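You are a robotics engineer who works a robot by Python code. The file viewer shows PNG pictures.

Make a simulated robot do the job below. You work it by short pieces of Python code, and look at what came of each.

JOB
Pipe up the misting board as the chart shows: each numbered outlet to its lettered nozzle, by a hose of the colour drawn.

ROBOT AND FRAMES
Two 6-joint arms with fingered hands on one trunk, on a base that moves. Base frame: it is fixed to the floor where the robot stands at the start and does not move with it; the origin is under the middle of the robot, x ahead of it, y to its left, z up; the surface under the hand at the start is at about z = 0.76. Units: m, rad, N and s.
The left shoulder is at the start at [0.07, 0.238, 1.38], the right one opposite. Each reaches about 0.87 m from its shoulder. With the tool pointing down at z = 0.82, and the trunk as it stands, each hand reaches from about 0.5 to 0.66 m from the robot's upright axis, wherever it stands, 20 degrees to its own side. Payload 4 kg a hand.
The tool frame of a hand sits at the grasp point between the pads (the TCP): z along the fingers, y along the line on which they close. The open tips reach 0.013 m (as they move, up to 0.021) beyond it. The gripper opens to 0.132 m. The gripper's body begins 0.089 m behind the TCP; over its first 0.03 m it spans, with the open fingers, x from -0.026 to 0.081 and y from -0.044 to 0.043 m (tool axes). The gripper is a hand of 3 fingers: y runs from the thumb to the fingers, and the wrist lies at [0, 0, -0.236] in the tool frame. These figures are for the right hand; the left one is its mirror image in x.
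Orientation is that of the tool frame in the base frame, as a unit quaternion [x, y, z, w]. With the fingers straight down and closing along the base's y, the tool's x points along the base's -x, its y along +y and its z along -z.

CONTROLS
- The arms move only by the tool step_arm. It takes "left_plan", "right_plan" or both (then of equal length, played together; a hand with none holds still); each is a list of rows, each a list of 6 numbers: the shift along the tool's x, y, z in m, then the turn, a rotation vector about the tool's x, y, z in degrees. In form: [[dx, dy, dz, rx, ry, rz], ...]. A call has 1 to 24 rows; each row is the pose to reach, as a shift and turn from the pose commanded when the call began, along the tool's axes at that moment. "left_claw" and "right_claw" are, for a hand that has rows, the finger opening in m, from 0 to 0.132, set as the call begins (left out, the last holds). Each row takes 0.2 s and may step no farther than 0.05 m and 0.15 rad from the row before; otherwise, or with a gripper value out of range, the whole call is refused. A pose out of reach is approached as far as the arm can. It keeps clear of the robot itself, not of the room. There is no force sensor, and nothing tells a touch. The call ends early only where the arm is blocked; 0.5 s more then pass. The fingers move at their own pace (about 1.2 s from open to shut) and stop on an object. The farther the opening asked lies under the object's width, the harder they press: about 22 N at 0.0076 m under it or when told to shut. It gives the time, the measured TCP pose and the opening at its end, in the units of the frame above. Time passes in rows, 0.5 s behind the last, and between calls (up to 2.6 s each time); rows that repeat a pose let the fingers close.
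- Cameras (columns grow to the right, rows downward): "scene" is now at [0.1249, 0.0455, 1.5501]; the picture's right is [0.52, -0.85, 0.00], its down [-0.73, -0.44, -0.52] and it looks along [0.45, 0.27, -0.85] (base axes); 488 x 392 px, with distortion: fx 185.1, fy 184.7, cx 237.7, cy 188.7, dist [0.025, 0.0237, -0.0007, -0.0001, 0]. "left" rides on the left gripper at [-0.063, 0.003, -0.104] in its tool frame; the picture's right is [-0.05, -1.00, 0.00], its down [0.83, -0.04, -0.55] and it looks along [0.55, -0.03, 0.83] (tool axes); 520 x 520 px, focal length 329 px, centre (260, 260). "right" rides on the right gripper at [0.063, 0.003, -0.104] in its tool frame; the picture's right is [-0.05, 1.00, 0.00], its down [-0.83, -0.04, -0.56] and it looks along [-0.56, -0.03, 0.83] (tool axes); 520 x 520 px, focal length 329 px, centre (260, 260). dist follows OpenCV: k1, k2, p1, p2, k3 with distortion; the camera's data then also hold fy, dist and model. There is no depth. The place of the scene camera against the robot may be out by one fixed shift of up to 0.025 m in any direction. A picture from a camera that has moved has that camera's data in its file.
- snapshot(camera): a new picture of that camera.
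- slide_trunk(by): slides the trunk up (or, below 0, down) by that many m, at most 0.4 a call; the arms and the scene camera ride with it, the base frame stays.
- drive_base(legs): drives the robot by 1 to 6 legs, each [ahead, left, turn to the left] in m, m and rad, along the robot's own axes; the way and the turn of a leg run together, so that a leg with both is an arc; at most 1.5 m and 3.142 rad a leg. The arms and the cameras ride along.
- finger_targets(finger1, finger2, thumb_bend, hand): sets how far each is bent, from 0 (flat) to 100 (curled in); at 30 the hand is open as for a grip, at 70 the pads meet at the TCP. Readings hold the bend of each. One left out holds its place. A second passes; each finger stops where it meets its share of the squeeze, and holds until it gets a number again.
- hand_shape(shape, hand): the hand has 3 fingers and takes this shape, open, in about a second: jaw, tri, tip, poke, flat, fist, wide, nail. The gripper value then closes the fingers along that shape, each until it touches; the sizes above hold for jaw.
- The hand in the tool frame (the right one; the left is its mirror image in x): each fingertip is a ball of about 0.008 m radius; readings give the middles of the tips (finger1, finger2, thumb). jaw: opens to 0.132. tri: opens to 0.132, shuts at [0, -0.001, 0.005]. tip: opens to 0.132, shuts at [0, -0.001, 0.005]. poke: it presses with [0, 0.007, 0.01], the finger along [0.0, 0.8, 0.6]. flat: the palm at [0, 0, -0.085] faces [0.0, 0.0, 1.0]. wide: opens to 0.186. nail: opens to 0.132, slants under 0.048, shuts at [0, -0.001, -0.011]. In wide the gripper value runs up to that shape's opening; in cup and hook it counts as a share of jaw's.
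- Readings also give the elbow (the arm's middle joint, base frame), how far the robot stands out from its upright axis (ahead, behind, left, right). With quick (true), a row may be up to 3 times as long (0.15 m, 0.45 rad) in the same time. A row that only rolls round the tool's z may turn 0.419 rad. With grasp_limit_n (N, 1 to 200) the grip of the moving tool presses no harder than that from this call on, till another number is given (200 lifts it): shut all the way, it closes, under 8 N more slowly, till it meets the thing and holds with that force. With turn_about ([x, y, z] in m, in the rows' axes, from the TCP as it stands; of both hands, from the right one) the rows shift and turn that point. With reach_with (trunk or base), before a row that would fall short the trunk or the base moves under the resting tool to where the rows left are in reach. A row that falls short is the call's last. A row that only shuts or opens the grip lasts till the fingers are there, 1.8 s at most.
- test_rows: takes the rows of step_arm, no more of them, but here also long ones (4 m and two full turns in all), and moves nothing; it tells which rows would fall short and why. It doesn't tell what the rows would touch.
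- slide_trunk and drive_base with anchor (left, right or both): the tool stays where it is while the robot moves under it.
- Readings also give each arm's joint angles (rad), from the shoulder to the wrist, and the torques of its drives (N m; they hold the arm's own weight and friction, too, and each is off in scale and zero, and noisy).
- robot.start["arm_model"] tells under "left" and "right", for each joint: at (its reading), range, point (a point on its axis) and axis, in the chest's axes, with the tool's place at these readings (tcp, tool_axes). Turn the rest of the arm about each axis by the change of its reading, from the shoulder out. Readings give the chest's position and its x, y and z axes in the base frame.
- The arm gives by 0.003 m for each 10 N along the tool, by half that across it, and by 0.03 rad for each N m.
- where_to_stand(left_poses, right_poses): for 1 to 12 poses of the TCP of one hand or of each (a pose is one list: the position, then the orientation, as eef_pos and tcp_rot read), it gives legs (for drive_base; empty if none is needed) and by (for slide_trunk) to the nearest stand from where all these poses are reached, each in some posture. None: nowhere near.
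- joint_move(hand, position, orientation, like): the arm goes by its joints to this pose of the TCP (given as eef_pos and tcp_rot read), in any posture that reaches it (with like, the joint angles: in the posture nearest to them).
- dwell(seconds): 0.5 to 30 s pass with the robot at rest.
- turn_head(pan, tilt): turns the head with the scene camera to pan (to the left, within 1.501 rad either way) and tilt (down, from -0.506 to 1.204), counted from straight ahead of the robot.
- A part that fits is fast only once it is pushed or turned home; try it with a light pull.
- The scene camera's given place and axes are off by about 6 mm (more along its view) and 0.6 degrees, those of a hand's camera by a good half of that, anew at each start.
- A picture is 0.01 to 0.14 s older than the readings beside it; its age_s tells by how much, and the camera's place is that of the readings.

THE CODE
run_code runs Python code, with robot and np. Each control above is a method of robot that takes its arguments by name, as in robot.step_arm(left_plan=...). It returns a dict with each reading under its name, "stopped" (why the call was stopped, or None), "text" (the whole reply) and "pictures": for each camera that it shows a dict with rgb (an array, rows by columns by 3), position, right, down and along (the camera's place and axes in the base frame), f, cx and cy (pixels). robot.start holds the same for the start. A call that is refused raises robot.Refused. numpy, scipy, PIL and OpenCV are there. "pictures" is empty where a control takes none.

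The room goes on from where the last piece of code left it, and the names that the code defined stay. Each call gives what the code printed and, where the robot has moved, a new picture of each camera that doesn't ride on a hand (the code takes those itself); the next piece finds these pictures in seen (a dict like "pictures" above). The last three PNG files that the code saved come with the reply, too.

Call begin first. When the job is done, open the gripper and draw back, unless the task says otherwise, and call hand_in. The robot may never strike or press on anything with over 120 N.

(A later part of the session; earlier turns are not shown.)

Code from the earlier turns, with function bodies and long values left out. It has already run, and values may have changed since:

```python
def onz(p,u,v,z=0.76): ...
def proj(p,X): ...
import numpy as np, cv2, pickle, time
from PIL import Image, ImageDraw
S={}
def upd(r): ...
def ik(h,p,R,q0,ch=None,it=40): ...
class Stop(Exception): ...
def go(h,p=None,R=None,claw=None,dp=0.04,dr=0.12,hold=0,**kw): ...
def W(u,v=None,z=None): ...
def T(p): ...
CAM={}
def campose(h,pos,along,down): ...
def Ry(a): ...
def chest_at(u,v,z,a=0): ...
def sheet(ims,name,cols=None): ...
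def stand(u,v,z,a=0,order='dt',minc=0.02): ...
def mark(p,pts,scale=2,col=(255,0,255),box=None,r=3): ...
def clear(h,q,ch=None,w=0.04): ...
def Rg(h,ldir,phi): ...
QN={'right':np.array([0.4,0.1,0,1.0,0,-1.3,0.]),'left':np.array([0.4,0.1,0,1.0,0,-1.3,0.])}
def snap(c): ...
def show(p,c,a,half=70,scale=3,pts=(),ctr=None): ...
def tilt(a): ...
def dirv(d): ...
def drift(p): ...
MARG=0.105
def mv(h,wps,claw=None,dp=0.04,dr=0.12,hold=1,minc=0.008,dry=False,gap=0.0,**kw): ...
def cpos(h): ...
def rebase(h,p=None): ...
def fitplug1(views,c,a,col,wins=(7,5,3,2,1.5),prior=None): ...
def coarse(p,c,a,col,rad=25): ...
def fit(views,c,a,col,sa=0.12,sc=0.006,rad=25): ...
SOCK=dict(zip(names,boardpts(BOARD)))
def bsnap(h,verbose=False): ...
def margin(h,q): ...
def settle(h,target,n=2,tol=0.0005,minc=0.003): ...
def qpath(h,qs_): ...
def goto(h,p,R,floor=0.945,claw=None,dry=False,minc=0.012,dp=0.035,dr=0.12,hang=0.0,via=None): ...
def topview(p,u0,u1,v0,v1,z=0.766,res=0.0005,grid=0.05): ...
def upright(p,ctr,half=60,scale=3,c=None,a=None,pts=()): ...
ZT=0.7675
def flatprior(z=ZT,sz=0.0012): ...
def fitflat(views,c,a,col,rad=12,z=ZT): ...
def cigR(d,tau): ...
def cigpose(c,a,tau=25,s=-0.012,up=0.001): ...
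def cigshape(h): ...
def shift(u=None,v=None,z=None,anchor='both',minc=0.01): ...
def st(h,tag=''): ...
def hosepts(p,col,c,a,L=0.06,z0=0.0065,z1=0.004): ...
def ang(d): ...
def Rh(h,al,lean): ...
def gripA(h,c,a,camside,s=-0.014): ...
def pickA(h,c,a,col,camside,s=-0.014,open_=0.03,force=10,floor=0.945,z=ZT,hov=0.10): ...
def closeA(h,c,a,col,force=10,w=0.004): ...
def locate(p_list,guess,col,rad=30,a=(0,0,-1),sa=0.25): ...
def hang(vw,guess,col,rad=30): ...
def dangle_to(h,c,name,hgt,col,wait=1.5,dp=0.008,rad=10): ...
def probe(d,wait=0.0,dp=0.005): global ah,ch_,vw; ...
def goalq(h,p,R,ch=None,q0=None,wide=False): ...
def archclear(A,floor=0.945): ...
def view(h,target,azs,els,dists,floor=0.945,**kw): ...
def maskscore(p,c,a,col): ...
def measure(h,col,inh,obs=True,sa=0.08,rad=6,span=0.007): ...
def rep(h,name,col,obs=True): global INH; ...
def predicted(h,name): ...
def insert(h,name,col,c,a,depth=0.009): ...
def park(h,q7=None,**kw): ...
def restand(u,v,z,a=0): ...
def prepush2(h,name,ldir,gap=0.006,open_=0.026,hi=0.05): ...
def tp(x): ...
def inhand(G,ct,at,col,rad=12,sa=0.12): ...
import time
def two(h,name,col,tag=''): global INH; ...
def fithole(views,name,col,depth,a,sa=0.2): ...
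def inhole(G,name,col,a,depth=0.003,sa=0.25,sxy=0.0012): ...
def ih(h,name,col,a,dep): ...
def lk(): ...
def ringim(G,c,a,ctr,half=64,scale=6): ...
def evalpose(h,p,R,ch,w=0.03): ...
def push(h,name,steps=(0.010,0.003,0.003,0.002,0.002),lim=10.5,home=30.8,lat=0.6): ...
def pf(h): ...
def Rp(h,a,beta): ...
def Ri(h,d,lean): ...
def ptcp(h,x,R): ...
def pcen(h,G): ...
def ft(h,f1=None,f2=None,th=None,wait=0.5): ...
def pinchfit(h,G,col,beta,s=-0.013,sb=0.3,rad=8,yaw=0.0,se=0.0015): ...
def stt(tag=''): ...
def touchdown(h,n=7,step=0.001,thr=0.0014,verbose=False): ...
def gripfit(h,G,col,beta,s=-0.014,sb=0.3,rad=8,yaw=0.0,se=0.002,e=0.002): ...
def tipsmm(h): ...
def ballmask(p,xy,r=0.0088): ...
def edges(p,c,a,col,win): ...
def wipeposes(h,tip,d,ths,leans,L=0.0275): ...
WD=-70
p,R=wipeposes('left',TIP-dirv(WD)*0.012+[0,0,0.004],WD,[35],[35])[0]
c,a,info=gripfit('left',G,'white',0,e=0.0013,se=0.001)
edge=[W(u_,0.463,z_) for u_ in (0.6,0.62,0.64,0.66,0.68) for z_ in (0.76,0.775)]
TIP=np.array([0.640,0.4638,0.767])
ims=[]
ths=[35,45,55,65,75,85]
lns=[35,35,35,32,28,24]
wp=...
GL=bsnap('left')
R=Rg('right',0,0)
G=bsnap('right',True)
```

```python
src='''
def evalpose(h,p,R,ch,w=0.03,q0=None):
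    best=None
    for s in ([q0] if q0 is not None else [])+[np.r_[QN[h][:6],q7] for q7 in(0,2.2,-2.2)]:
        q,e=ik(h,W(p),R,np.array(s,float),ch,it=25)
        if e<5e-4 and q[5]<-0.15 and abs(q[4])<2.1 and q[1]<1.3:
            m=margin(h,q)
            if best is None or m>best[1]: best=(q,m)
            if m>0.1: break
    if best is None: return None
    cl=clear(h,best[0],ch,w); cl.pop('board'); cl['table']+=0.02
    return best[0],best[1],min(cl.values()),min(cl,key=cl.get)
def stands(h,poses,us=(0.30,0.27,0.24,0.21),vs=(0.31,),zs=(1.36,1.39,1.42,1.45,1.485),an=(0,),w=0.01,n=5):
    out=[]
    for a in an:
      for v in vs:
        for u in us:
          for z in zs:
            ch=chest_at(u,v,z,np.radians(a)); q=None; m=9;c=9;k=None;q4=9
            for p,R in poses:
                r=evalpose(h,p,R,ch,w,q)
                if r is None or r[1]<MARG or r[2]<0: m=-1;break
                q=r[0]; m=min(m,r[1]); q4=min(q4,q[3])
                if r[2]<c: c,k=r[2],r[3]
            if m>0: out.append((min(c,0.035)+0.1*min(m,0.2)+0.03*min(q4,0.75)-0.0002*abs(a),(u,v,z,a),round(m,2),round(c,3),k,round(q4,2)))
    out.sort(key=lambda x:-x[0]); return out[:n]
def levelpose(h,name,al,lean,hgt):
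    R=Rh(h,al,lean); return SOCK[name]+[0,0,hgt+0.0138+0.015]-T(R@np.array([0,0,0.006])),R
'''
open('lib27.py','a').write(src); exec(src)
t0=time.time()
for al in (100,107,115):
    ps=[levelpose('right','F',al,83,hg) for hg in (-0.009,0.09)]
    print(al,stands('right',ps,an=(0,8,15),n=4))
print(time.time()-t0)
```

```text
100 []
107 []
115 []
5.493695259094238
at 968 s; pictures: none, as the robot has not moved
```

```python
for name,al in (('F',107),('F',120),('4',90),('G',115),('C',85),('6',90),('8',90),('E',85)):
  print(name,al)
  p,R=levelpose('right',name,al,83,-0.009); wv=(p-0.236*T(R[:,2]))[1]
  for a,dv in ((0,0.2),(15,0.12),(0,0.3)):
    for u,z in ((0.30,1.42),(0.30,1.36),(0.24,1.36),(0.30,1.30)):
        v=min(0.31,wv+dv); ch=chest_at(u,v,z,np.radians(a)); r=evalpose('right',p,R,ch,0.01)
        print('  ',(u,round(v,2),z,a),None if r is None else (r[0].round(2).tolist(),round(r[1],2),round(r[2],3),r[3]))
```

```text
-0.038), 'chart')
   (0.24, 0.31, 1.36, 0) None
   (0.3, 0.31, 1.3, 0) ([0.02, -0.24, 0.0, 1.19, 1.12, -1.71, -0.38], np.float64(0.01), np.float64(-0.036), 'chart')
   (0.3, np.float64(0.3), 1.42, 15) ([0.19, -0.04, 0.0, 0.52, 1.45, -1.47, -0.85], np.float64(0.22), np.float64(-0.022), 'chart')
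   (0.3, np.float64(0.3), 1.36, 15) ([-0.04, -0.04, 0.0, 1.08, 1.41, -1.52, -0.53], np.float64(0.21), np.float64(-0.034), 'chart')
   (0.24, np.float64(0.3), 1.36, 15) ([0.17, -0.01, 0.0, 0.83, 1.44, -1.53, -0.57], np.float64(0.24), np.float64(-0.034), 'chart')
   (0.3, np.float64(0.3), 1.3, 15) ([-0.14, -0.05, 0.0, 1.4, 1.39, -1.56, -0.31], np.float64(0.2), np.float64(-0.031), 'chart')
   (0.3, 0.31, 1.42, 0) None
   (0.3, 0.31, 1.36, 0) ([0.16, -0.2, 0.0, 0.8, 1.16, -1.61, -0.6], np.float64(0.05), np.float64(-0.038), 'chart')
   (0.24, 0.31, 1.36, 0) None
   (0.3, 0.31, 1.3, 0) ([0.02, -0.24, 0.0, 1.19, 1.12, -1.71, -0.38], np.float64(0.01), np.float64(-0.036), 'chart')
F 120
   (0.3, 0.31, 1.42, 0) None
   (0.3, 0.31, 1.36, 0) None
   (0.24, 0.31, 1.36, 0) None
   (0.3, 0.31, 1.3, 0) ([0.22, -0.26, 0.0, 0.93, 1.04, -1.85, -0.46], np.float64(-0.0), np.float64(-0.044), 'chart')
   (0.3, 0.31, 1.42, 15) None
   (0.3, 0.31, 1.36, 15) ([0.15, -0.05, 0.0, 0.86, 1.29, -1.69, -0.59], np.float64(0.21), np.float64(-0.039), 'chart')
   (0.24, 0.31, 1.36, 15) ([0.47, -0.01, 0.0, 0.36, 1.3, -1.66, -0.77], np.float64(0.21), np.float64(-0.011), 'chart')
   (0.3, 0.31, 1.3, 15) ([0.02, -0.05, 0.0, 1.23, 1.32, -1.76, -0.35], np.float64(0.2), np.float64(-0.036), 'chart')
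   (0.3, 0.31, 1.42, 0) None
   (0.3, 0.31, 1.36, 0) None
   (0.24, 0.31, 1.36, 0) None
   (0.3, 0.31, 1.3, 0) ([0.22, -0.26, 0.0, 0.93, 1.04, -1.85, -0.46], np.float64(-0.0), np.float64(-0.044), 'chart')
4 90
   (0.3, np.float64(0.28), 1.42, 0) None
   (0.3, np.float64(0.28), 1.36, 0) ([0.19, -0.07, 0.0, 0.8, 1.42, -1.46, -0.57], np.float64(0.19), np.float64(-0.036), 'chart')
   (0.24, np.float64(0.28), 1.36, 0) None
   (0.3, np.float64(0.28), 1.3, 0) ([0.06, -0.08, 0.0, 1.19, 1.38, -1.5, -0.32], np.float64(0.17), np.float64(-0.037), 'chart')
   (0.3, np.float64(0.2), 1.42, 15) ([0.31, -0.03, 0.0, 0.33, 1.7, -1.29, -0.93], np.float64(0.18), np.float64(0.007), 'chart')
   (0.3, np.float64(0.2), 1.36, 15) ([0.02, -0.03, 0.0, 1.02, 1.57, -1.27, -0.52], np.float64(0.22), np.float64(-0.042), 'chart')
   (0.24, np.float64(0.2), 1.36, 15) ([0.24, -0.0, 0.0, 0.73, 1.61, -1.28, -0.59], np.float64(0.25), np.float64(-0.042), 'chart')
   (0.3, np.float64(0.2), 1.3, 15) ([-0.09, -0.04, 0.0, 1.35, 1.49, -1.28, -0.29], np.float64(0.21), np.float64(-0.046), 'chart')
   (0.3, 0.31, 1.42, 0) None
   (0.3, 0.31, 1.36, 0) ([0.19, -0.01, 0.0, 0.81, 1.46, -1.5, -0.57], np.float64(0.24), np.float64(-0.035), 'chart')
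   (0.24, 0.31, 1.36, 0) None
   (0.3, 0.31, 1.3, 0) ([0.05, -0.01, 0.0, 1.2, 1.44, -1.53, -0.32], np.float64(0.24), np.float64(-0.037), 'chart')
G 115
   (0.3, 0.31, 1.42, 0) None
   (0.3, 0.31, 1.36, 0) ([0.26, -0.08, 0.0, 0.7, 1.16, -1.79, -0.66], np.float64(0.17), np.float64(-0.048), 'chart')
   (0.24, 0.31, 1.36, 0) None
   (0.3, 0.31, 1.3, 0) ([0.1, -0.1, 0.0, 1.13, 1.21, -1.89, -0.4], np.float64(0.11), np.float64(-0.048), 'chart')
   (0.3, np.float64(0.24), 1.42, 15) None
   (0.3, np.float64(0.24), 1.36, 15) ([0.06, -0.03, 0.0, 0.96, 1.35, -1.64, -0.56], np.float64(0.23), np.float64(-0.054), 'chart')
   (0.24, np.float64(0.24), 1.36, 15) ([0.31, 0.0, 0.0, 0.63, 1.37, -1.64, -0.65], np.float64(0.26), np.float64(-0.054), 'chart')
   (0.3, np.float64(0.24), 1.3, 15) ([-0.05, -0.03, 0.0, 1.31, 1.37, -1.69, -0.33], np.float64(0.22), np.float64(-0.053), 'chart')
   (0.3, 0.31, 1.42, 0) None
   (0.3, 0.31, 1.36, 0) ([0.26, -0.08, 0.0, 0.7, 1.16, -1.79, -0.66], np.float64(0.17), np.float64(-0.048), 'chart')
   (0.24, 0.31, 1.36, 0) None
   (0.3, 0.31, 1.3, 0) ([0.1, -0.1, 0.0, 1.13, 1.21, -1.89, -0.4], np.float64(0.11), np.float64(-0.048), 'chart')
C 85
   (0.3, np.float64(0.22), 1.42, 0) None
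   (0.3, np.float64(0.22), 1.36, 0) None
   (0.24, np.float64(0.22), 1.36, 0) None
   (0.3, np.float64(0.22), 1.3, 0) ([0.31, -0.07, 0.0, 0.86, 1.44, -1.4, -0.39], np.float64(0.19), np.float64(-0.046), 'chart')
   (0.3, np.float64(0.14), 1.42, 15) None
   (0.3, np.float64(0.14), 1.36, 15) ([0.28, -0.0, 0.0, 0.68, 1.67, -1.21, -0.61], np.float64(0.25), np.float64(-0.018), 'chart')
   (0.24, np.float64(0.14), 1.36, 15) None
   (0.3, np.float64(0.14), 1.3, 15) ([0.12, -0.0, 0.0, 1.11, 1.56, -1.2, -0.31], np.float64(0.25), np.float64(-0.044), 'chart')
   (0.3, 0.31, 1.42, 0) None
   (0.3, 0.31, 1.36, 0) None
   (0.24, 0.31, 1.36, 0) None
   (0.3, 0.31, 1.3, 0) ([0.31, 0.09, 0.0, 0.85, 1.56, -1.5, -0.4], np.float64(0.35), np.float64(-0.046), 'chart')
6 90
   (0.3, np.float64(0.2), 1.42, 0) None
   (0.3, np.float64(0.2), 1.36, 0) ([0.19, -0.07, 0.0, 0.8, 1.42, -1.46, -0.57], np.float64(0.19), np.float64(-0.035), 'chart')
   (0.24, np.float64(0.2), 1.36, 0) None
   (0.3, np.float64(0.2), 1.3, 0) ([0.05, -0.08, 0.0, 1.19, 1.38, -1.5, -0.32], np.float64(0.17), np.float64(-0.037), 'chart')
   (0.3, np.float64(0.12), 1.42, 15) ([0.31, -0.03, 0.0, 0.33, 1.7, -1.29, -0.93], np.float64(0.18), np.float64(0.006), 'chart')
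   (0.3, np.float64(0.12), 1.36, 15) ([0.02, -0.03, 0.0, 1.02, 1.57, -1.27, -0.52], np.float64(0.22), np.float64(-0.029), 'chart')
   (0.24, np.float64(0.12), 1.36, 15) ([0.24, -0.0, 0.0, 0.73, 1.61, -1.28, -0.59], np.float64(0.25), np.float64(-0.034), 'chart')
   (0.3, np.float64(0.12), 1.3, 15) ([-0.09, -0.04, 0.0, 1.35, 1.49, -1.28, -0.29], np.float64(0.21), np.float64(-0.026), 'chart')
   (0.3, np.float64(0.3), 1.42, 0) None
   (0.3, np.float64(0.3), 1.36, 0) ([0.2, 0.11, 0.0, 0.78, 1.55, -1.58, -0.59], np.float64(0.36), np.float64(-0.036), 'chart')
   (0.24, np.float64(0.3), 1.36, 0) None
   (0.3, np.float64(0.3), 1.3, 0) ([0.06, 0.13, 0.0, 1.18, 1.58, -1.58, -0.33], np.float64(0.39), np.float64(-0.037), 'chart')
8 90
   (0.3, np.float64(0.13), 1.42, 0) None
   (0.3, np.float64(0.13), 1.36, 0) ([0.19, -0.07, 0.0, 0.8, 1.42, -1.46, -0.57], np.float64(0.19), np.float64(-0.001), 'chart')
   (0.24, np.float64(0.13), 1.36, 0) None
   (0.3, np.float64(0.13), 1.3, 0) ([0.05, -0.08, 0.0, 1.19, 1.38, -1.5, -0.32], np.float64(0.17), np.float64(-0.005), 'chart')
   (0.3, np.float64(0.05), 1.42, 15) ([0.3, -0.03, 0.0, 0.34, 1.7, -1.29, -0.93], np.float64(0.19), np.float64(0.042), 'chart')
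   (0.3, np.float64(0.05), 1.36, 15) ([0.02, -0.03, 0.0, 1.02, 1.57, -1.27, -0.52], np.float64(0.22), np.float64(0.04), 'chart')
   (0.24, np.float64(0.05), 1.36, 15) ([0.24, -0.0, 0.0, 0.74, 1.61, -1.28, -0.59], np.float64(0.25), np.float64(0.035), 'chart')
   (0.3, np.float64(0.05), 1.3, 15) ([-0.09, -0.04, 0.0, 1.35, 1.49, -1.28, -0.29], np.float64(0.21), np.float64(0.045), 'chart')
   (0.3, np.float64(0.23), 1.42, 0) None
   (0.3, np.float64(0.23), 1.36, 0) ([0.2, 0.11, 0.0, 0.78, 1.55, -1.58, -0.59], np.float64(0.36), np.float64(-0.03), 'chart')
   (0.24, np.float64(0.23), 1.36, 0) None
   (0.3, np.float64(0.23), 1.3, 0) ([0.06, 0.13, 0.0, 1.18, 1.58, -1.58, -0.33], np.float64(0.39), np.float64(-0.026), 'chart')
E 85
   (0.3, np.float64(0.07), 1.42, 0) None
   (0.3, np.float64(0.07), 1.36, 0) None
   (0.24, np.float64(0.07), 1.36, 0) None
   (0.3, np.float64(0.07), 1.3, 0) ([0.31, -0.07, 0.0, 0.86, 1.44, -1.4, -0.39], np.float64(0.18), np.float64(0.043), 'wall')
   (0.3, np.float64(-0.01), 1.42, 15) None
   (0.3, np.float64(-0.01), 1.36, 15) ([0.27, -0.0, 0.0, 0.69, 1.67, -1.21, -0.61], np.float64(0.25), np.float64(0.043), 'wall')
   (0.24, np.float64(-0.01), 1.36, 15) None
   (0.3, np.float64(-0.01), 1.3, 15) ([0.12, -0.0, 0.0, 1.12, 1.56, -1.2, -0.31], np.float64(0.25), np.float64(0.043), 'wall')
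   (0.3, np.float64(0.17), 1.42, 0) None
   (0.3, np.float64(0.17), 1.36, 0) None
   (0.24, np.float64(0.17), 1.36, 0) None
   (0.3, np.float64(0.17), 1.3, 0) ([0.31, 0.11, 0.0, 0.85, 1.58, -1.52, -0.4], np.float64(0.37), np.float64(0.009), 'chart')
at 968 s; pictures: none, as the robot has not moved
```

```python
cg,ag,info=fitflat([G],[0.781,-0.108,0.767],dirv(-95),'green',rad=8,z=0.767); print(cg,ang(ag),info)
g,R=gripA('right',cg,ag,'hose',-0.014)
print(stands('right',[(g,R),(g+[-0.03,0,0.22],Rh('right',90,15))],vs=(0.12,),zs=(1.42,1.45,1.485),w=0.03))
for vb in (0.12,):
  for zX in (1.08,1.12):
    for ln in (55,65):
        ch=chest_at(0.26,vb,1.485)
        r=evalpose('right',np.array([0.66,vb+0.02,zX]),Rh('right',90,ln),ch,0.01); print('A',zX,ln,None if r is None else (r[0].round(2),round(r[1],2),round(r[2],3),r[3]))
    for dv in (0.06,0.09):
        r=evalpose('left',np.array([0.70,vb+0.02+dv,zX-0.1]),Rg('left',-65,22),ch,0.03); print('B',zX,dv,None if r is None else (r[0].round(2),round(r[1],2),round(r[2],3),r[3]))
```

```text
[ 0.7815 -0.1051  0.7673] -95.42846200766425 {'n': [50], 'med': 0.35, 'score': 41.0, 'sh': array([0. , 0.1, 0.1])}
[(np.float64(0.06924667234100695), (0.3, 0.12, 1.485, 0), np.float64(0.2), np.float64(0.042), 'wall', np.float64(0.47)), (np.float64(0.06441959096589878), (0.27, 0.12, 1.45, 0), np.float64(0.12), np.float64(0.042), 'wall', np.float64(0.57))]
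A 1.08 55 (array([-0.04, -0.25,  0.  ,  1.84,  0.73, -1.75,  0.15]), np.float64(0.01), np.float64(0.106), 'chart')
A 1.08 65 (array([-0.05, -0.15,  0.  ,  1.75,  0.99, -1.65,  0.11]), np.float64(0.1), np.float64(0.096), 'chart')
B 1.08 0.06 (array([-0.04, -0.27,  0.  ,  1.78,  0.08, -1.59, -2.73]), np.float64(-0.02), np.float64(0.102), 'chart')
B 1.08 0.09 (array([-0.03, -0.17,  0.  ,  1.8 ,  0.18, -1.6 , -2.7 ]), np.float64(0.09), np.float64(0.097), 'chart')
A 1.12 55 (array([-0.01, -0.28,  0.  ,  1.94,  0.71, -1.85,  0.23]), np.float64(-0.03), np.float64(0.117), 'chart')
A 1.12 65 (array([-0.03, -0.17,  0.  ,  1.86,  0.98, -1.72,  0.21]), np.float64(0.08), np.float64(0.105), 'chart')
B 1.12 0.06 (array([-0.02, -0.31,  0.  ,  1.88,  0.05, -1.71, -2.73]), np.float64(-0.05), np.float64(0.114), 'chart')
B 1.12 0.09 (array([-0.01, -0.19,  0.  ,  1.9 ,  0.16, -1.73, -2.68]), np.float64(0.07), np.float64(0.108), 'chart')
at 968 s; pictures: none, as the robot has not moved
```

```python
src='''
def pick(h,c,a,col,camside='hose',s=-0.014,z=0.767,hov=0.10,force=6,open_=0.028,go_=True):
    g,R=gripA(h,c,a,camside,s)
    if go_: goto(h,g+[0,0,hov],R,claw=open_)
    mv(h,[(g+[0,0,0.045],R)],dp=0.02,hold=2); G=bsnap(h); c,a,info=fitflat([G],c,a,col,rad=10,z=z); print('plug',c,round(ang(a),1),info['score']); ims=[show(G,c,a,70,3)]
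    if info['score']<30: sheet(ims,'a.png'); raise Stop('bad fit')
    c[2]=z; g,R=gripA(h,c,a,camside,s)
    mv(h,[(g+[0,0,0.018],R)],dp=0.012,hold=2); settle(h,g+[0,0,0.018],n=1); mv(h,[(cpos(h)+[0,0,-0.014],None)],dp=0.005,hold=2,claw=0.022)
    touchdown(h); go(h,claw=0.004,hold=2,grasp_limit_n=force); upd(robot.dwell(seconds=0.8)); G=snap(h); print('z',T(G['tool'][0])[2].round(4),tipsmm(h)); ims.append(show(G,c,a,70,3))
    mv(h,[(cpos(h)+[0,0,0.02],None)],dp=0.005,hold=1); G=snap(h); print(tipsmm(h)); ims.append(show(G,c+[0,0,0.02],a,70,3))
    return ims
'''
open('lib27.py','a').write(src); exec(src)
stand(0.295,0.12,1.465); rebase('left'); rebase('right')
ims=pick('right',cg,ag,'green'); sheet(ims,'a.png')
```

```text
plug [ 0.7821 -0.1032  0.7697] -96.3 65.9
z 0.7736 [[12.1, 12.7, 4.9], [-11.8, 11.9, 5.3], [0.0, -12.3, 4.1]]
[[12.1, 12.7, 4.9], [-11.8, 11.9, 5.3], [0.0, -12.3, 4.1]]
at 986 s; pictures: scene, a.png
```

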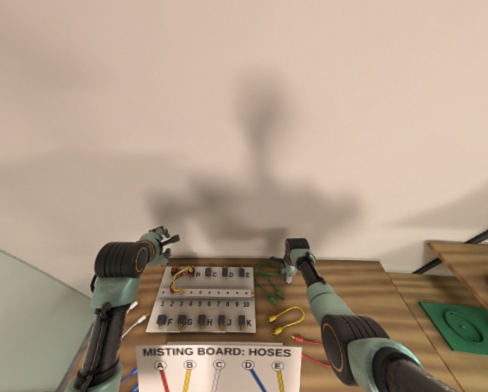

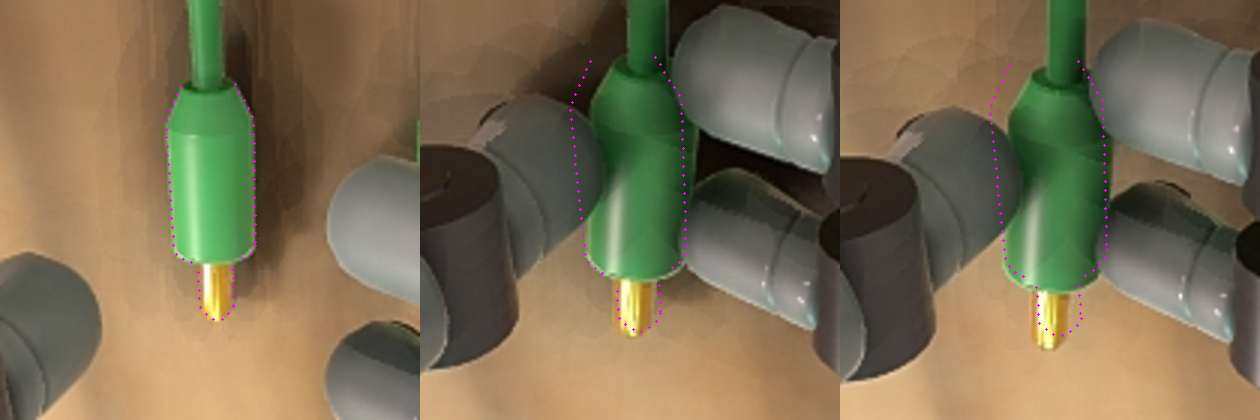

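```python
def fitflat(views,c,a,col,rad=12,z=ZT,sz=0.0002):
    c=np.array(c,float); a=np.array(a,float)/np.linalg.norm(a)
    if rad:
        p=views[-1]; cc,_=coarse(p,c,a,col,rad); c=T(onz(p,*proj(p,W(cc))[0],z))
    return fitplug1(views,c,a,col,(6,4,3,2,2),lambda cc,aa:np.array([(cc[2]-z)/sz/3,aa[2]/0.02,(cc[2]-z)/sz/3,(cc[2]-z)/sz/3]+[(cc[2]-z)/sz/3]*6))
mv('right',[(np.array([0.765,-0.085,0.88]),Rh('right',86,8)),(np.array([0.74,-0.05,1.0]),Rh('right',88,30))],dp=0.012,dr=0.06,hold=2); G1=snap('right'); print(tipsmm('right'))
sheet([Image.fromarray(G1['rgb'])],'a.png')
for ub in (0.12,0.16,0.20):
  for zX in (1.07,1.12):
    ch=chest_at(ub,0,1.485); out=[]
    for vX in (0.03,0.045,0.06,0.075):
        r=evalpose('right',np.array([0.66,vX,zX]),Rh('right',90,68),ch,0.01); out.append(None if r is None else (round(float(r[1]),2),round(float(r[2]),3)))
    print(ub,zX,'A',out); out=[]
    for vY in (0.06,0.075,0.09,0.105):
        r=evalpose('left',np.array([0.70,vY,zX-0.1]),Rg('left',-65,22),ch,0.03); out.append(None if r is None else (round(float(r[1]),2),round(float(r[2]),3)))
    print('        B',out)
```

```text
[[10.7, 9.8, 5.6], [-12.8, 10.3, 5.3], [0.6, -11.1, 3.3]]
0.12 1.07 A [(0.15, 0.108), (0.13, 0.108), (0.1, 0.108), (0.07, 0.108)]
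        B [(0.05, 0.118), (0.08, 0.118), (0.11, 0.118), (0.15, 0.118)]
0.12 1.12 A [(0.14, 0.14), (0.11, 0.14), (0.08, 0.14), (0.05, 0.14)]
        B [(0.03, 0.121), (0.07, 0.121), (0.1, 0.121), (0.13, 0.121)]
0.16 1.07 A [(0.14, 0.108), (0.11, 0.108), (0.07, 0.108), (0.04, 0.108)]
        B [(0.02, 0.112), (0.06, 0.11), (0.09, 0.109), (0.13, 0.108)]
0.16 1.12 A [(0.13, 0.14), (0.09, 0.14), (0.05, 0.14), (0.02, 0.14)]
        B [(-0.0, 0.121), (0.04, 0.121), (0.07, 0.121), (0.12, 0.121)]
0.2 1.07 A [(0.13, 0.108), (0.09, 0.108), (0.05, 0.108), (0.01, 0.108)]
        B [(-0.01, 0.106), (0.03, 0.103), (0.07, 0.102), (0.11, 0.1)]
0.2 1.12 A [(0.11, 0.14), (0.06, 0.14), (0.02, 0.14), (-0.02, 0.14)]
        B [(-0.05, 0.121), (-0.0, 0.118), (0.05, 0.116), (0.09, 0.114)]
at 990 s; pictures: scene, a.png
```

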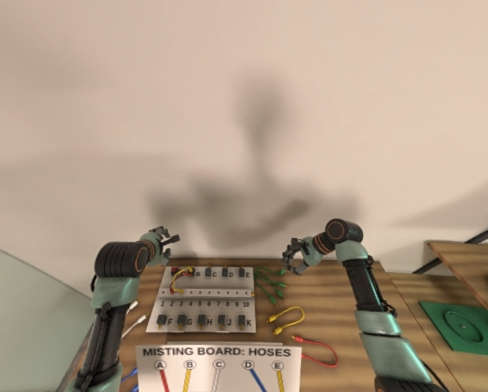

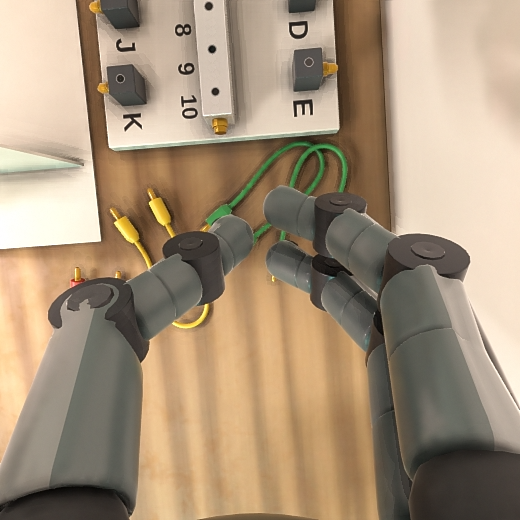

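```python
goto('right',np.array([0.76,-0.08,0.92]),Rg('right',-90,0),claw=0.05); go('right',hold=2,grasp_limit_n=20); G=bsnap('right',True)
sheet([Image.fromarray(G['rgb']).resize((780,780)),topview(G,0.62,0.89,-0.2,0.08,z=0.765,res=0.00036)],'a.png')
```

```text
at 993 s; pictures: scene, a.png
```

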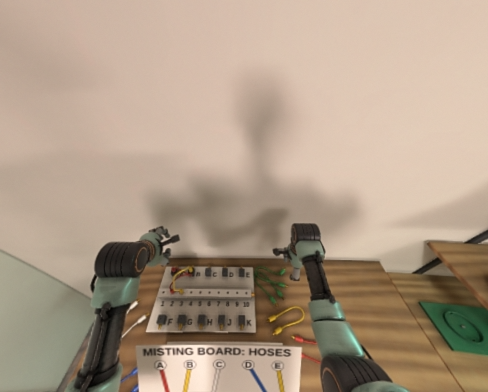

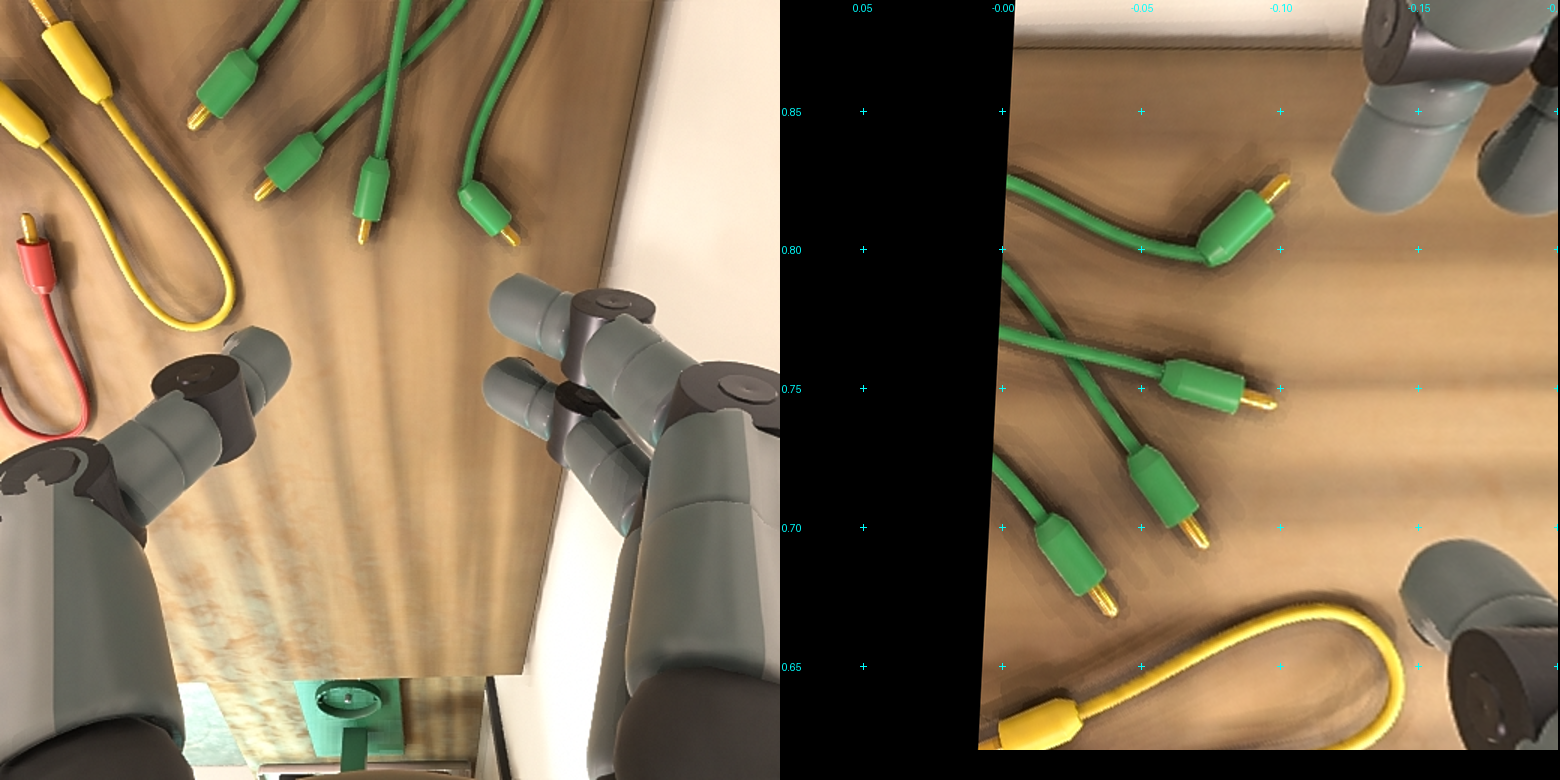

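```python
src='''
def fitflat(views,c,a,col,rad=12,z=ZT,sz=0.0006):
    c=np.array(c,float); a=np.array(a,float)/np.linalg.norm(a)
    if rad:
        p=views[-1]; cc,_=coarse(p,c,a,col,rad); c=T(onz(p,*proj(p,W(cc))[0],z))
    return fitplug1(views,c,a,col,(6,4,3,2,2),lambda cc,aa:np.array([(cc[2]-z)/sz]*12+[aa[2]/0.04]*6))
def pick(h,c,a,col,camside='hose',s=-0.0115,z=0.767,hov=0.10,force=15,open_=0.028,go_=True,press=0.0006):
    g,R=gripA(h,c,a,camside,s)
    if go_: goto(h,g+[0,0,hov],R,claw=open_)
    mv(h,[(g+[0,0,0.045],R)],dp=0.02,hold=2); G=bsnap(h); c,a,info=fitflat([G],c,a,col,rad=10,z=z); print('plug',c,round(ang(a),1),info['score']); ims=[show(G,c,a,70,3)]
    if info['score']<30: sheet(ims,'a.png'); raise Stop('bad fit')
    g,R=gripA(h,c,a,camside,s)
    mv(h,[(g+[0,0,0.018],R)],dp=0.012,hold=2); settle(h,g+[0,0,0.018],n=1); mv(h,[(cpos(h)+[0,0,-0.014],None)],dp=0.005,hold=2,claw=0.021)
    touchdown(h); mv(h,[(cpos(h)+[0,0,-press],None)],hold=0); go(h,claw=0.002,hold=2,grasp_limit_n=force); upd(robot.dwell(seconds=0.8)); G=snap(h); print('z',T(G['tool'][0])[2].round(4),tipsmm(h)); ims.append(show(G,c,a,70,3))
    mv(h,[(cpos(h)+[0,0,0.02],None)],dp=0.005,hold=1); G=snap(h); print(tipsmm(h)); ims.append(show(G,c+[0,0,0.02],a,70,3))
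    return ims
def held(h): 
    t=np.array(S[h+'_fingertips']); return max(t[0,1],t[1,1])-t[2,1]
def crop(G,x=260,y=240,half=70,scale=3): return Image.fromarray(G['rgb']).crop((x-half,y-half,x+half,y+half)).resize((int(2*half*scale),)*2,Image.BICUBIC)
'''
open('lib27.py','a').write(src); exec(src)
cg,ag,info=fitflat([G],[0.749,-0.087,0.767],dirv(-103),'green',rad=8,z=0.767); print(cg,ang(ag),info)
ims=pick('right',cg,ag,'green')
for d in ([0,0.005,0.03],[0,0.005,0.03],[0,0.005,0.03]):
    mv('right',[(cpos('right')+d,None)],dp=0.008,hold=1); G=snap('right'); print(tipsmm('right')); ims.append(crop(G))
    if held('right')<0.0205: break
sheet(ims,'a.png',3)
```

```text
[ 0.7484 -0.0837  0.767 ] -105.49404844857503 {'n': [62], 'med': 0.26, 'score': 46.4, 'sh': array([0. , 0.1, 0. ])}
plug [ 0.749  -0.0821  0.767 ] -105.8 65.6
z 0.7736 [[12.1, 11.8, 5.7], [-12.7, 11.9, 5.0], [-0.1, -12.7, 3.9]]
[[12.1, 11.8, 5.7], [-12.7, 11.9, 5.0], [-0.1, -12.7, 3.9]]
[[12.1, 11.8, 5.7], [-12.7, 11.9, 5.0], [-0.1, -12.7, 3.9]]
[[12.1, 11.8, 5.7], [-12.7, 11.9, 5.0], [-0.1, -12.7, 3.9]]
right err 0.0000 margin 0.09 clear 0.047 chart armgap 0.277 q [ 0.14 -0.17  0.    1.4  -0.17 -1.54  0.3 ]
Traceback (most recent call last):
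  File "code196", line 25, in <module>
    mv('right',[(cpos('right')+d,None)],dp=0.008,hold=1); G=snap('right'); print(tipsmm('right')); ims.append(crop(G))
    ~~^^^^^^^^^^^^^^^^^^^^^^^^^^^^^^^^^^^^^^^^^^^^^^^^^^
Stop: plan refused
at 1009 s; pictures: scene
```

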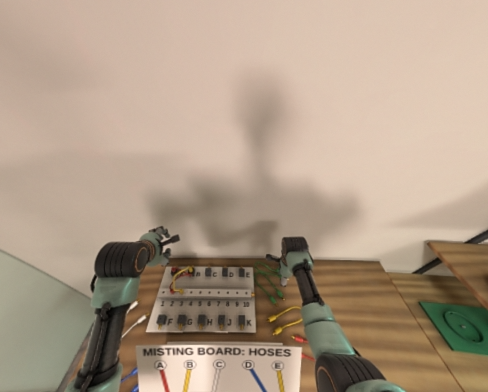

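```python
print(cpos('right'))
for p,ln in (([0.745,-0.06,0.89],10),([0.735,-0.045,0.93],20),([0.725,-0.03,0.97],30),([0.71,-0.01,1.02],42)):
    mv('right',[(np.array(p),Rh('right',80,ln))],dp=0.008,dr=0.04,hold=1); G=snap('right'); print(tipsmm('right')); ims.append(crop(G))
    if held('right')<0.0205: break
sheet(ims,'a.png',5); Image.fromarray(G['rgb']).save('b.png')
```

```text
[ 0.7524 -0.0596  0.8543]
[[12.1, 11.8, 5.7], [-12.7, 11.9, 5.0], [-0.1, -12.7, 3.9]]
[[12.1, 11.8, 5.7], [-12.7, 11.9, 5.0], [-0.1, -12.7, 3.9]]
[[12.1, 11.8, 5.7], [-12.7, 11.9, 5.0], [-0.1, -12.7, 3.9]]
[[11.8, 4.0, 3.6], [-12.1, 3.0, 3.3], [-0.6, -1.7, 2.4]]
at 1018 s; pictures: scene, b.png
```

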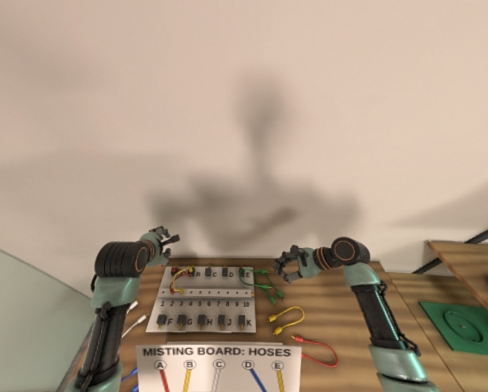

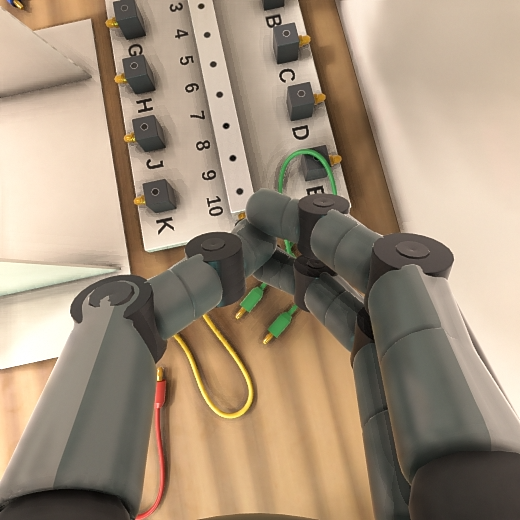

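```python
print(len(ims)); sheet([i.resize((360,360)) for i in ims[1:]],'c.png',4)
```

```text
9
at 1018 s; pictures: c.png
```

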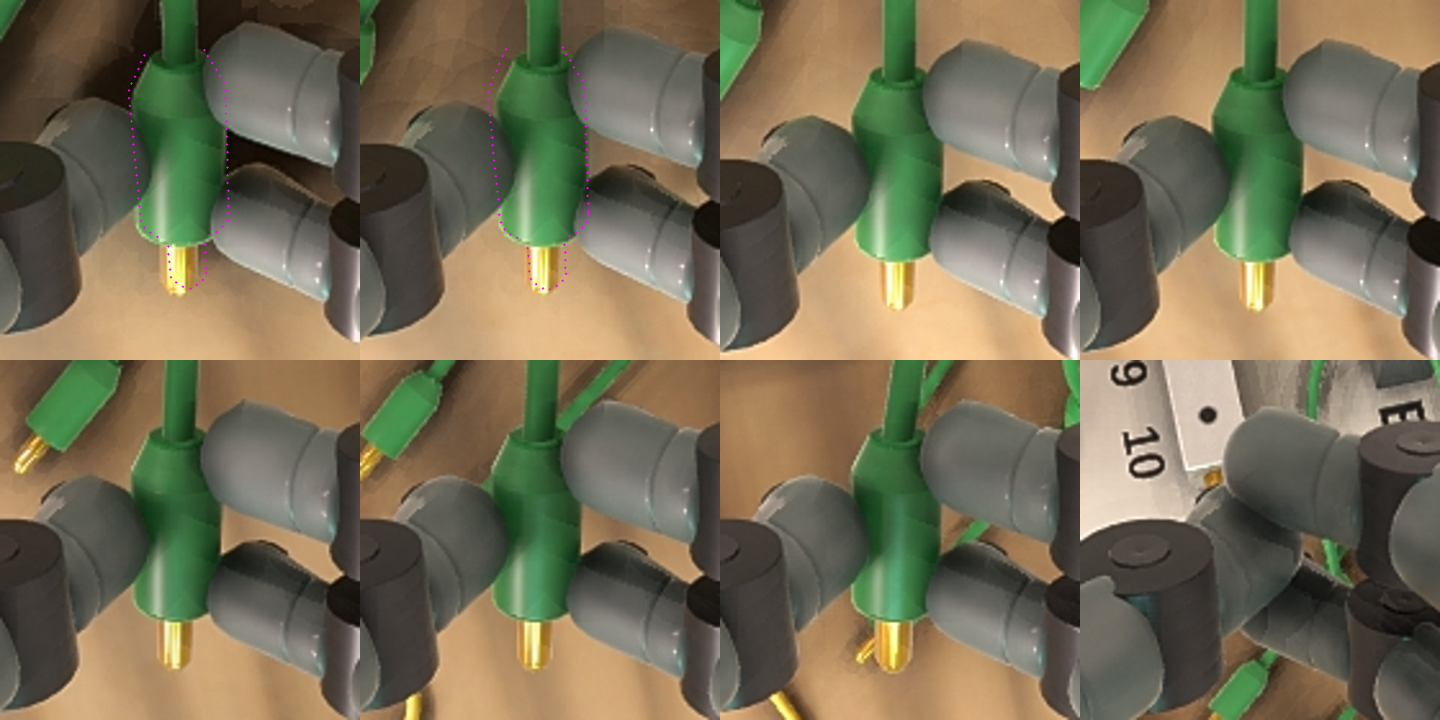

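```python
goto('right',np.array([0.76,-0.07,0.93]),Rg('right',-90,0),claw=0.05); go('right',hold=1,grasp_limit_n=20)
upd(robot.hand_shape(shape='nail',hand='right')); print(tipsmm('right'),S['right_width']); G=bsnap('right'); ims=[Image.fromarray(G['rgb'])]
for w in (0.048,0.035,0.024,0.014,0.0):
    go('right',claw=w,hold=2); print(w,tipsmm('right'),S['right_width'],S['right_bend'])
    if w in(0.024,0.0): ims.append(Image.fromarray(snap('right')['rgb']))
go('right',claw=0.04,hold=1)
sheet(ims,'a.png')
```

```text
[[11.6, 72.5, 5.7], [-11.7, 72.3, 5.8], [-0.5, -73.9, 5.4]] 0.1305
0.048 [[12.5, 32.6, -10.7], [-12.4, 32.5, -11.1], [0.3, -33.2, -11.2]] 0.0487 [59.0, 59.0, 42.0]
0.035 [[11.2, 25.1, -9.9], [-12.3, 24.9, -10.5], [0.3, -25.9, -12.1]] 0.0338 [64.0, 64.0, 48.0]
0.024 [[11.9, 19.2, -11.3], [-12.2, 19.9, -11.4], [-0.2, -21.0, -12.5]] 0.0234 [68.0, 69.0, 52.0]
0.014 [[12.5, 14.5, -10.3], [-11.8, 15.7, -11.7], [0.0, -16.2, -12.3]] 0.0145 [71.0, 71.0, 55.0]
0.0 [[11.3, 2.5, -13.1], [-11.8, 2.7, -12.6], [0.2, -3.4, -14.3]] 0.0 [78.0, 78.0, 89.0]
at 1032 s; pictures: scene, a.png
```

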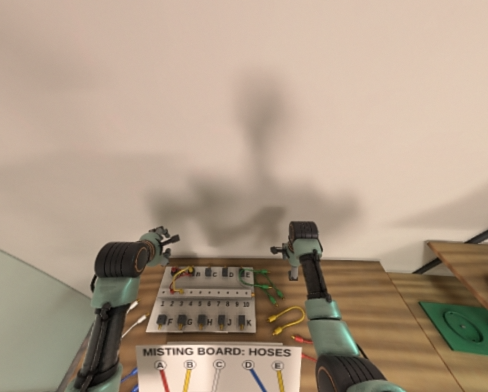

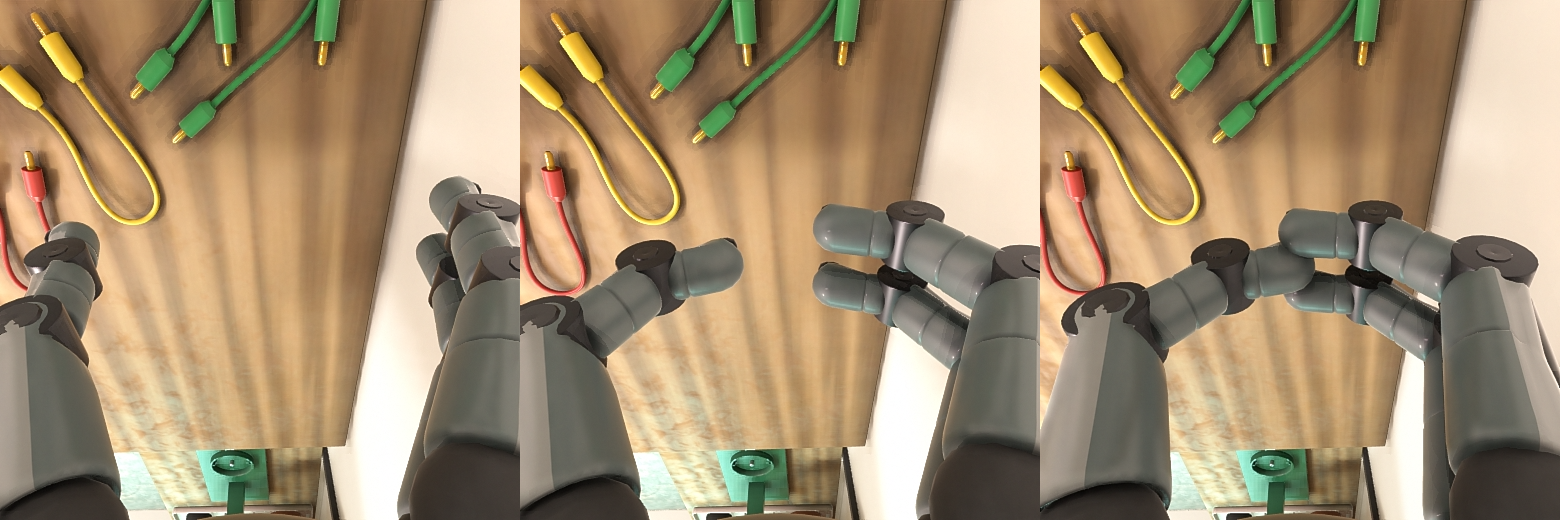

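```python
def intoolplane(px,py,x0,h='right'):
    o=CAM[h][0]; d=CAM[h][1]@np.array([(px-259.5)/G['f'],(py-259.5)/G['f'],1]); return ((o+d*(x0-o[0])/d[0])*1000).round(1)
print('nail w=.024: f1 DIP',intoolplane(915-520,211,0.021),'PIP',intoolplane(1020-520,258,0.022),'thumb DIP',intoolplane(647-520,253,0.010),'PIP',intoolplane(548-520,312,0.011),'ball',intoolplane(838-520,229,0.012))
print('jaw w=.05: f1 DIP',intoolplane(613/1.5,302/1.5,0.021),'PIP',intoolplane(745/1.5,385/1.5,0.022),'thumb DIP',intoolplane(197/1.5,375/1.5,0.010),'PIP',intoolplane(45/1.5,475/1.5,0.011))
mv('right',[(np.array([0.765,-0.055,0.96]),Rg('right',-90,0)@Ry(0))],dry=True)
p,R=campose('right',W(0.77,0.0,1.03),W(0,0.05,-1),W(0,-1,0)); print(T(p)); goto('right',T(p),R); go('right',hold=2); G=bsnap('right',True)
sheet([Image.fromarray(G['rgb']).resize((780,780)),topview(G,0.62,0.89,-0.13,0.15,z=0.767,res=0.00036)],'a.png')
```

```text
nail w=.024: f1 DIP [ 21.   39.5 -21.6] PIP [ 22.   52.3 -47.7] thumb DIP [ 10.  -39.6 -20. ] PIP [ 11.  -54.3 -46.6] ball [ 12.   19.8 -13.6]
jaw w=.05: f1 DIP [ 21.   45.5 -15.7] PIP [ 22.   51.9 -47.1] thumb DIP [ 10.  -38.8 -18.3] PIP [ 11.  -52.8 -48.3]
right err 0.0000 margin 0.06 clear 0.058 wall armgap 0.273 q [ 0.18 -0.19  0.    1.59 -0.19 -1.77 -0.01]
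[0.7693 0.0125 0.9083]
right holes ['8', '9', '10', 'D', 'J', 'K'] fix mm [-0.3  0.   1.1 -0.2  0.3 -0.1] res 0.06
at 1035 s; pictures: scene, a.png
```

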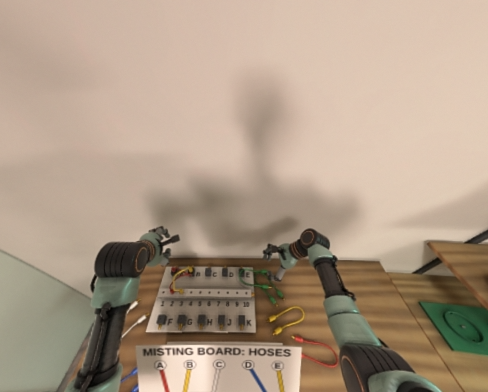

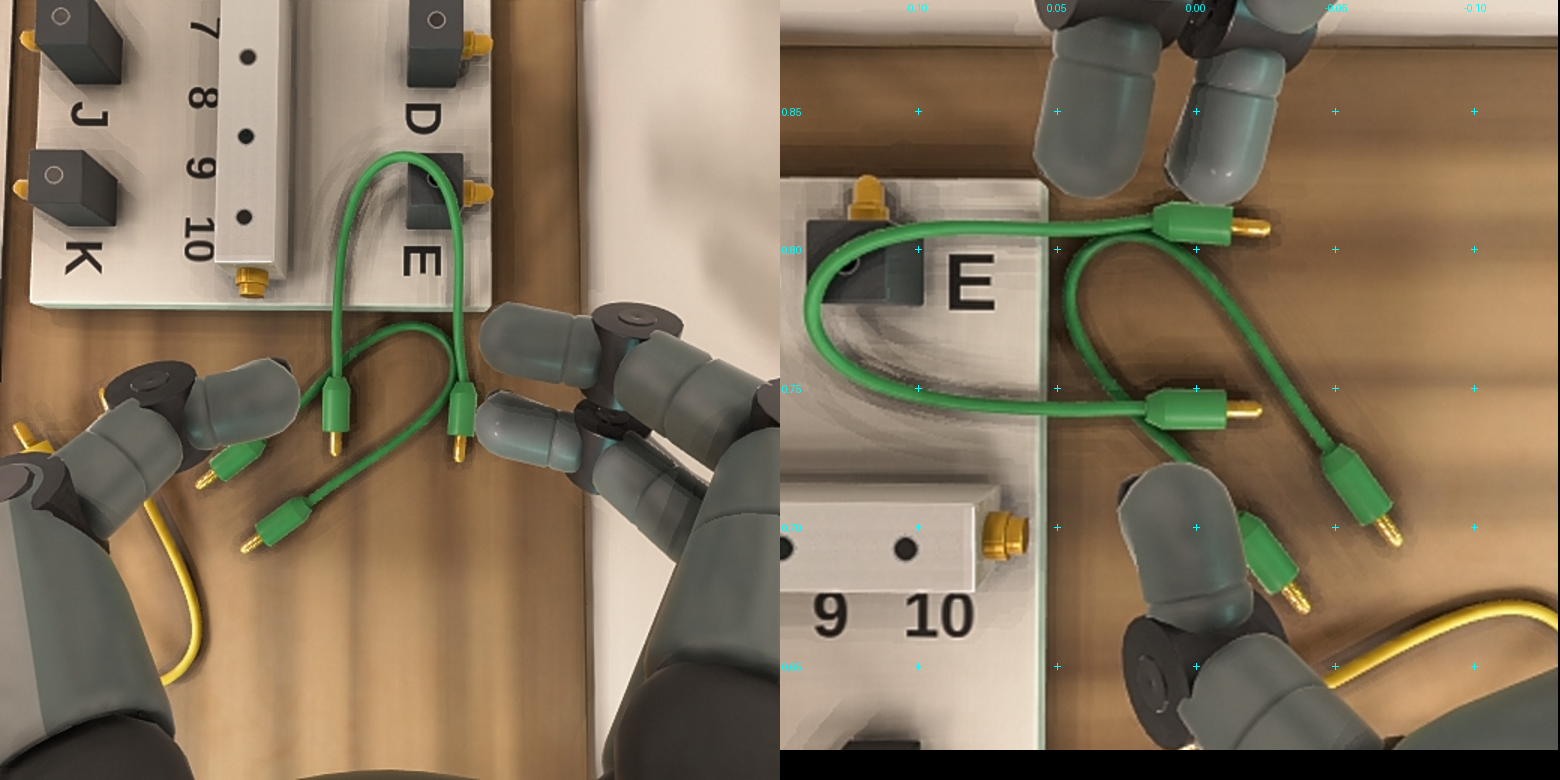

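```python
G0=G; upd(robot.hand_shape(shape='nail',hand='right')); go('right',claw=0.026,hold=1)
stand(0.29,0.21,1.465); rebase('left'); rebase('right')
goto('right',np.array([0.742,0.0,0.83]),Rg('right',-90,0)); go('right',hold=2); G=bsnap('right',True)
c,a,info=fit([G0,G],[0.742,-0.011,0.769],[0,-1,-0.2],'green',sa=0.2,rad=10); print(c,a,tilt(a),info)
sheet([show(G0,c,a,50,5),show(G,c,a,83,3),Image.fromarray(G['rgb'])],'a.png')
```

```text
[ 0.7435 -0.0081  0.771 ] [-0.0208 -0.9784 -0.2057] (np.float64(78.1), np.float64(-91.0)) {'n': [53, 73], 'med': 0.24, 'score': 101.2, 'sh': array([-0.3,  0.5, -0.1, -0.1,  0.1, -0. ])}
at 1043 s; pictures: scene, a.png
```

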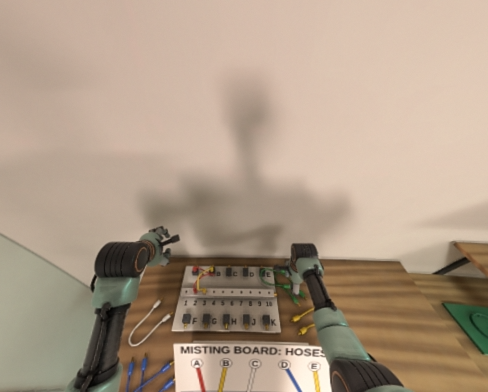

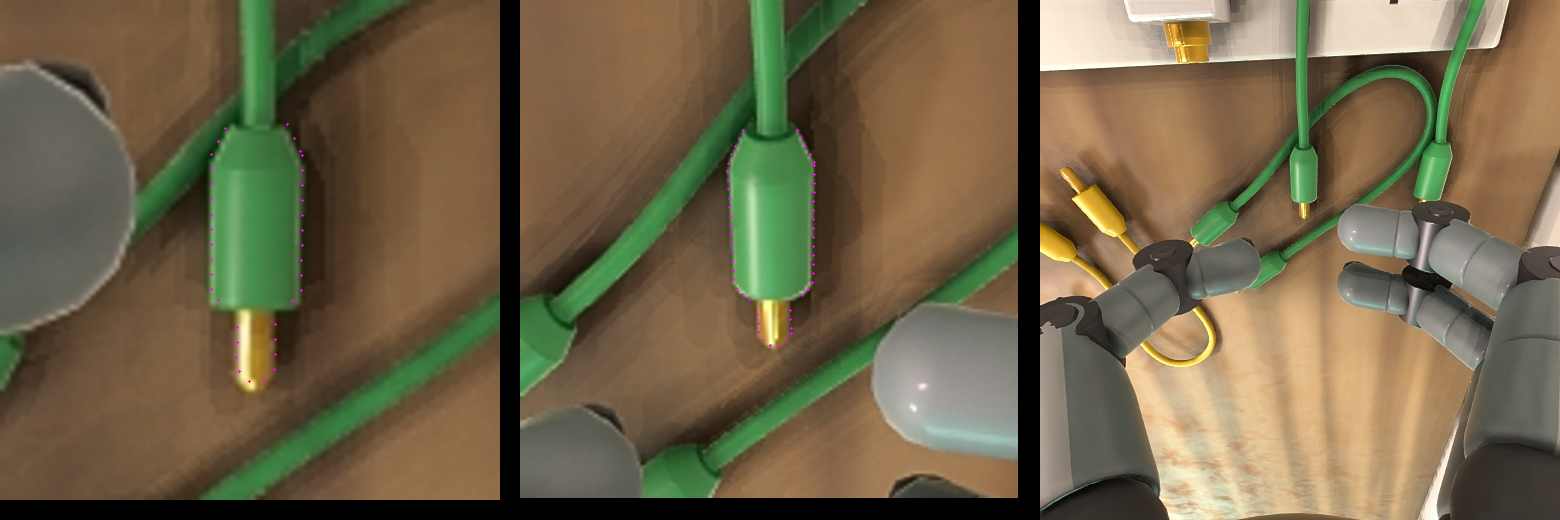

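```python
NC=np.array([0,0,-0.012])
R=Rh('right',89,10); x=c-0.0115*a; x[2]=0.7725; g=x-T(R@NC)
mv('right',[(g+[0,0,0.02],R)],dp=0.012,hold=2); settle('right',g+[0,0,0.02],n=1); mv('right',[(cpos('right')+[0,0,-0.017],None)],dp=0.005,hold=2,minc=0.003)
ex=touchdown('right',n=3,verbose=True); G=snap('right'); ims=[crop(G,260,255,70,2.5)]
go('right',claw=0.0,hold=2,grasp_limit_n=5); upd(robot.dwell(seconds=0.8)); G=snap('right'); print(tipsmm('right'),S['right_width']); ims.append(crop(G,260,255,70,2.5))
mv('right',[(cpos('right')+[0,0,0.02],None)],dp=0.006,hold=1); G=snap('right'); print(tipsmm('right')); ims.append(crop(G,260,255,70,2.5))
for k in range(5):
    p0=cpos('right'); mv('right',[(p0+[0,-0.01,0.004],None),(p0+[0,-0.01,0],None)],dp=0.001,hold=1); G=snap('right'); print(round(S['t'],1) if 't' in S else '',tipsmm('right')); ims.append(crop(G,260,255,70,2.5))
    if held('right')<0.015: break
sheet(ims,'a.png',4)
```

```text
z 0.7609 ex -2.0 5.21
  z 0.7624 ex 0.6 5.11
  z 0.7619 ex 1.0 5.31
[[11.7, 10.7, -11.1], [-12.2, 11.6, -11.3], [0.1, -14.9, -12.6]] 0.0077
[[11.7, 10.7, -11.1], [-11.6, 11.8, -9.8], [0.1, -14.9, -12.6]]
1057.8 [[11.7, 10.7, -11.1], [-11.6, 11.8, -9.8], [0.1, -14.9, -12.6]]
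1061.4 [[11.7, 10.7, -11.1], [-11.7, 10.9, -11.0], [0.1, -14.9, -12.6]]
1064.9 [[11.7, 10.7, -11.1], [-11.7, 10.9, -11.0], [0.1, -14.9, -12.6]]
1068.4 [[11.7, 10.7, -11.1], [-11.7, 10.9, -11.0], [0.1, -14.9, -12.6]]
1072.0 [[11.7, 10.7, -11.1], [-11.7, 10.9, -11.0], [0.1, -14.9, -12.6]]
at 1072 s; pictures: scene, a.png
```

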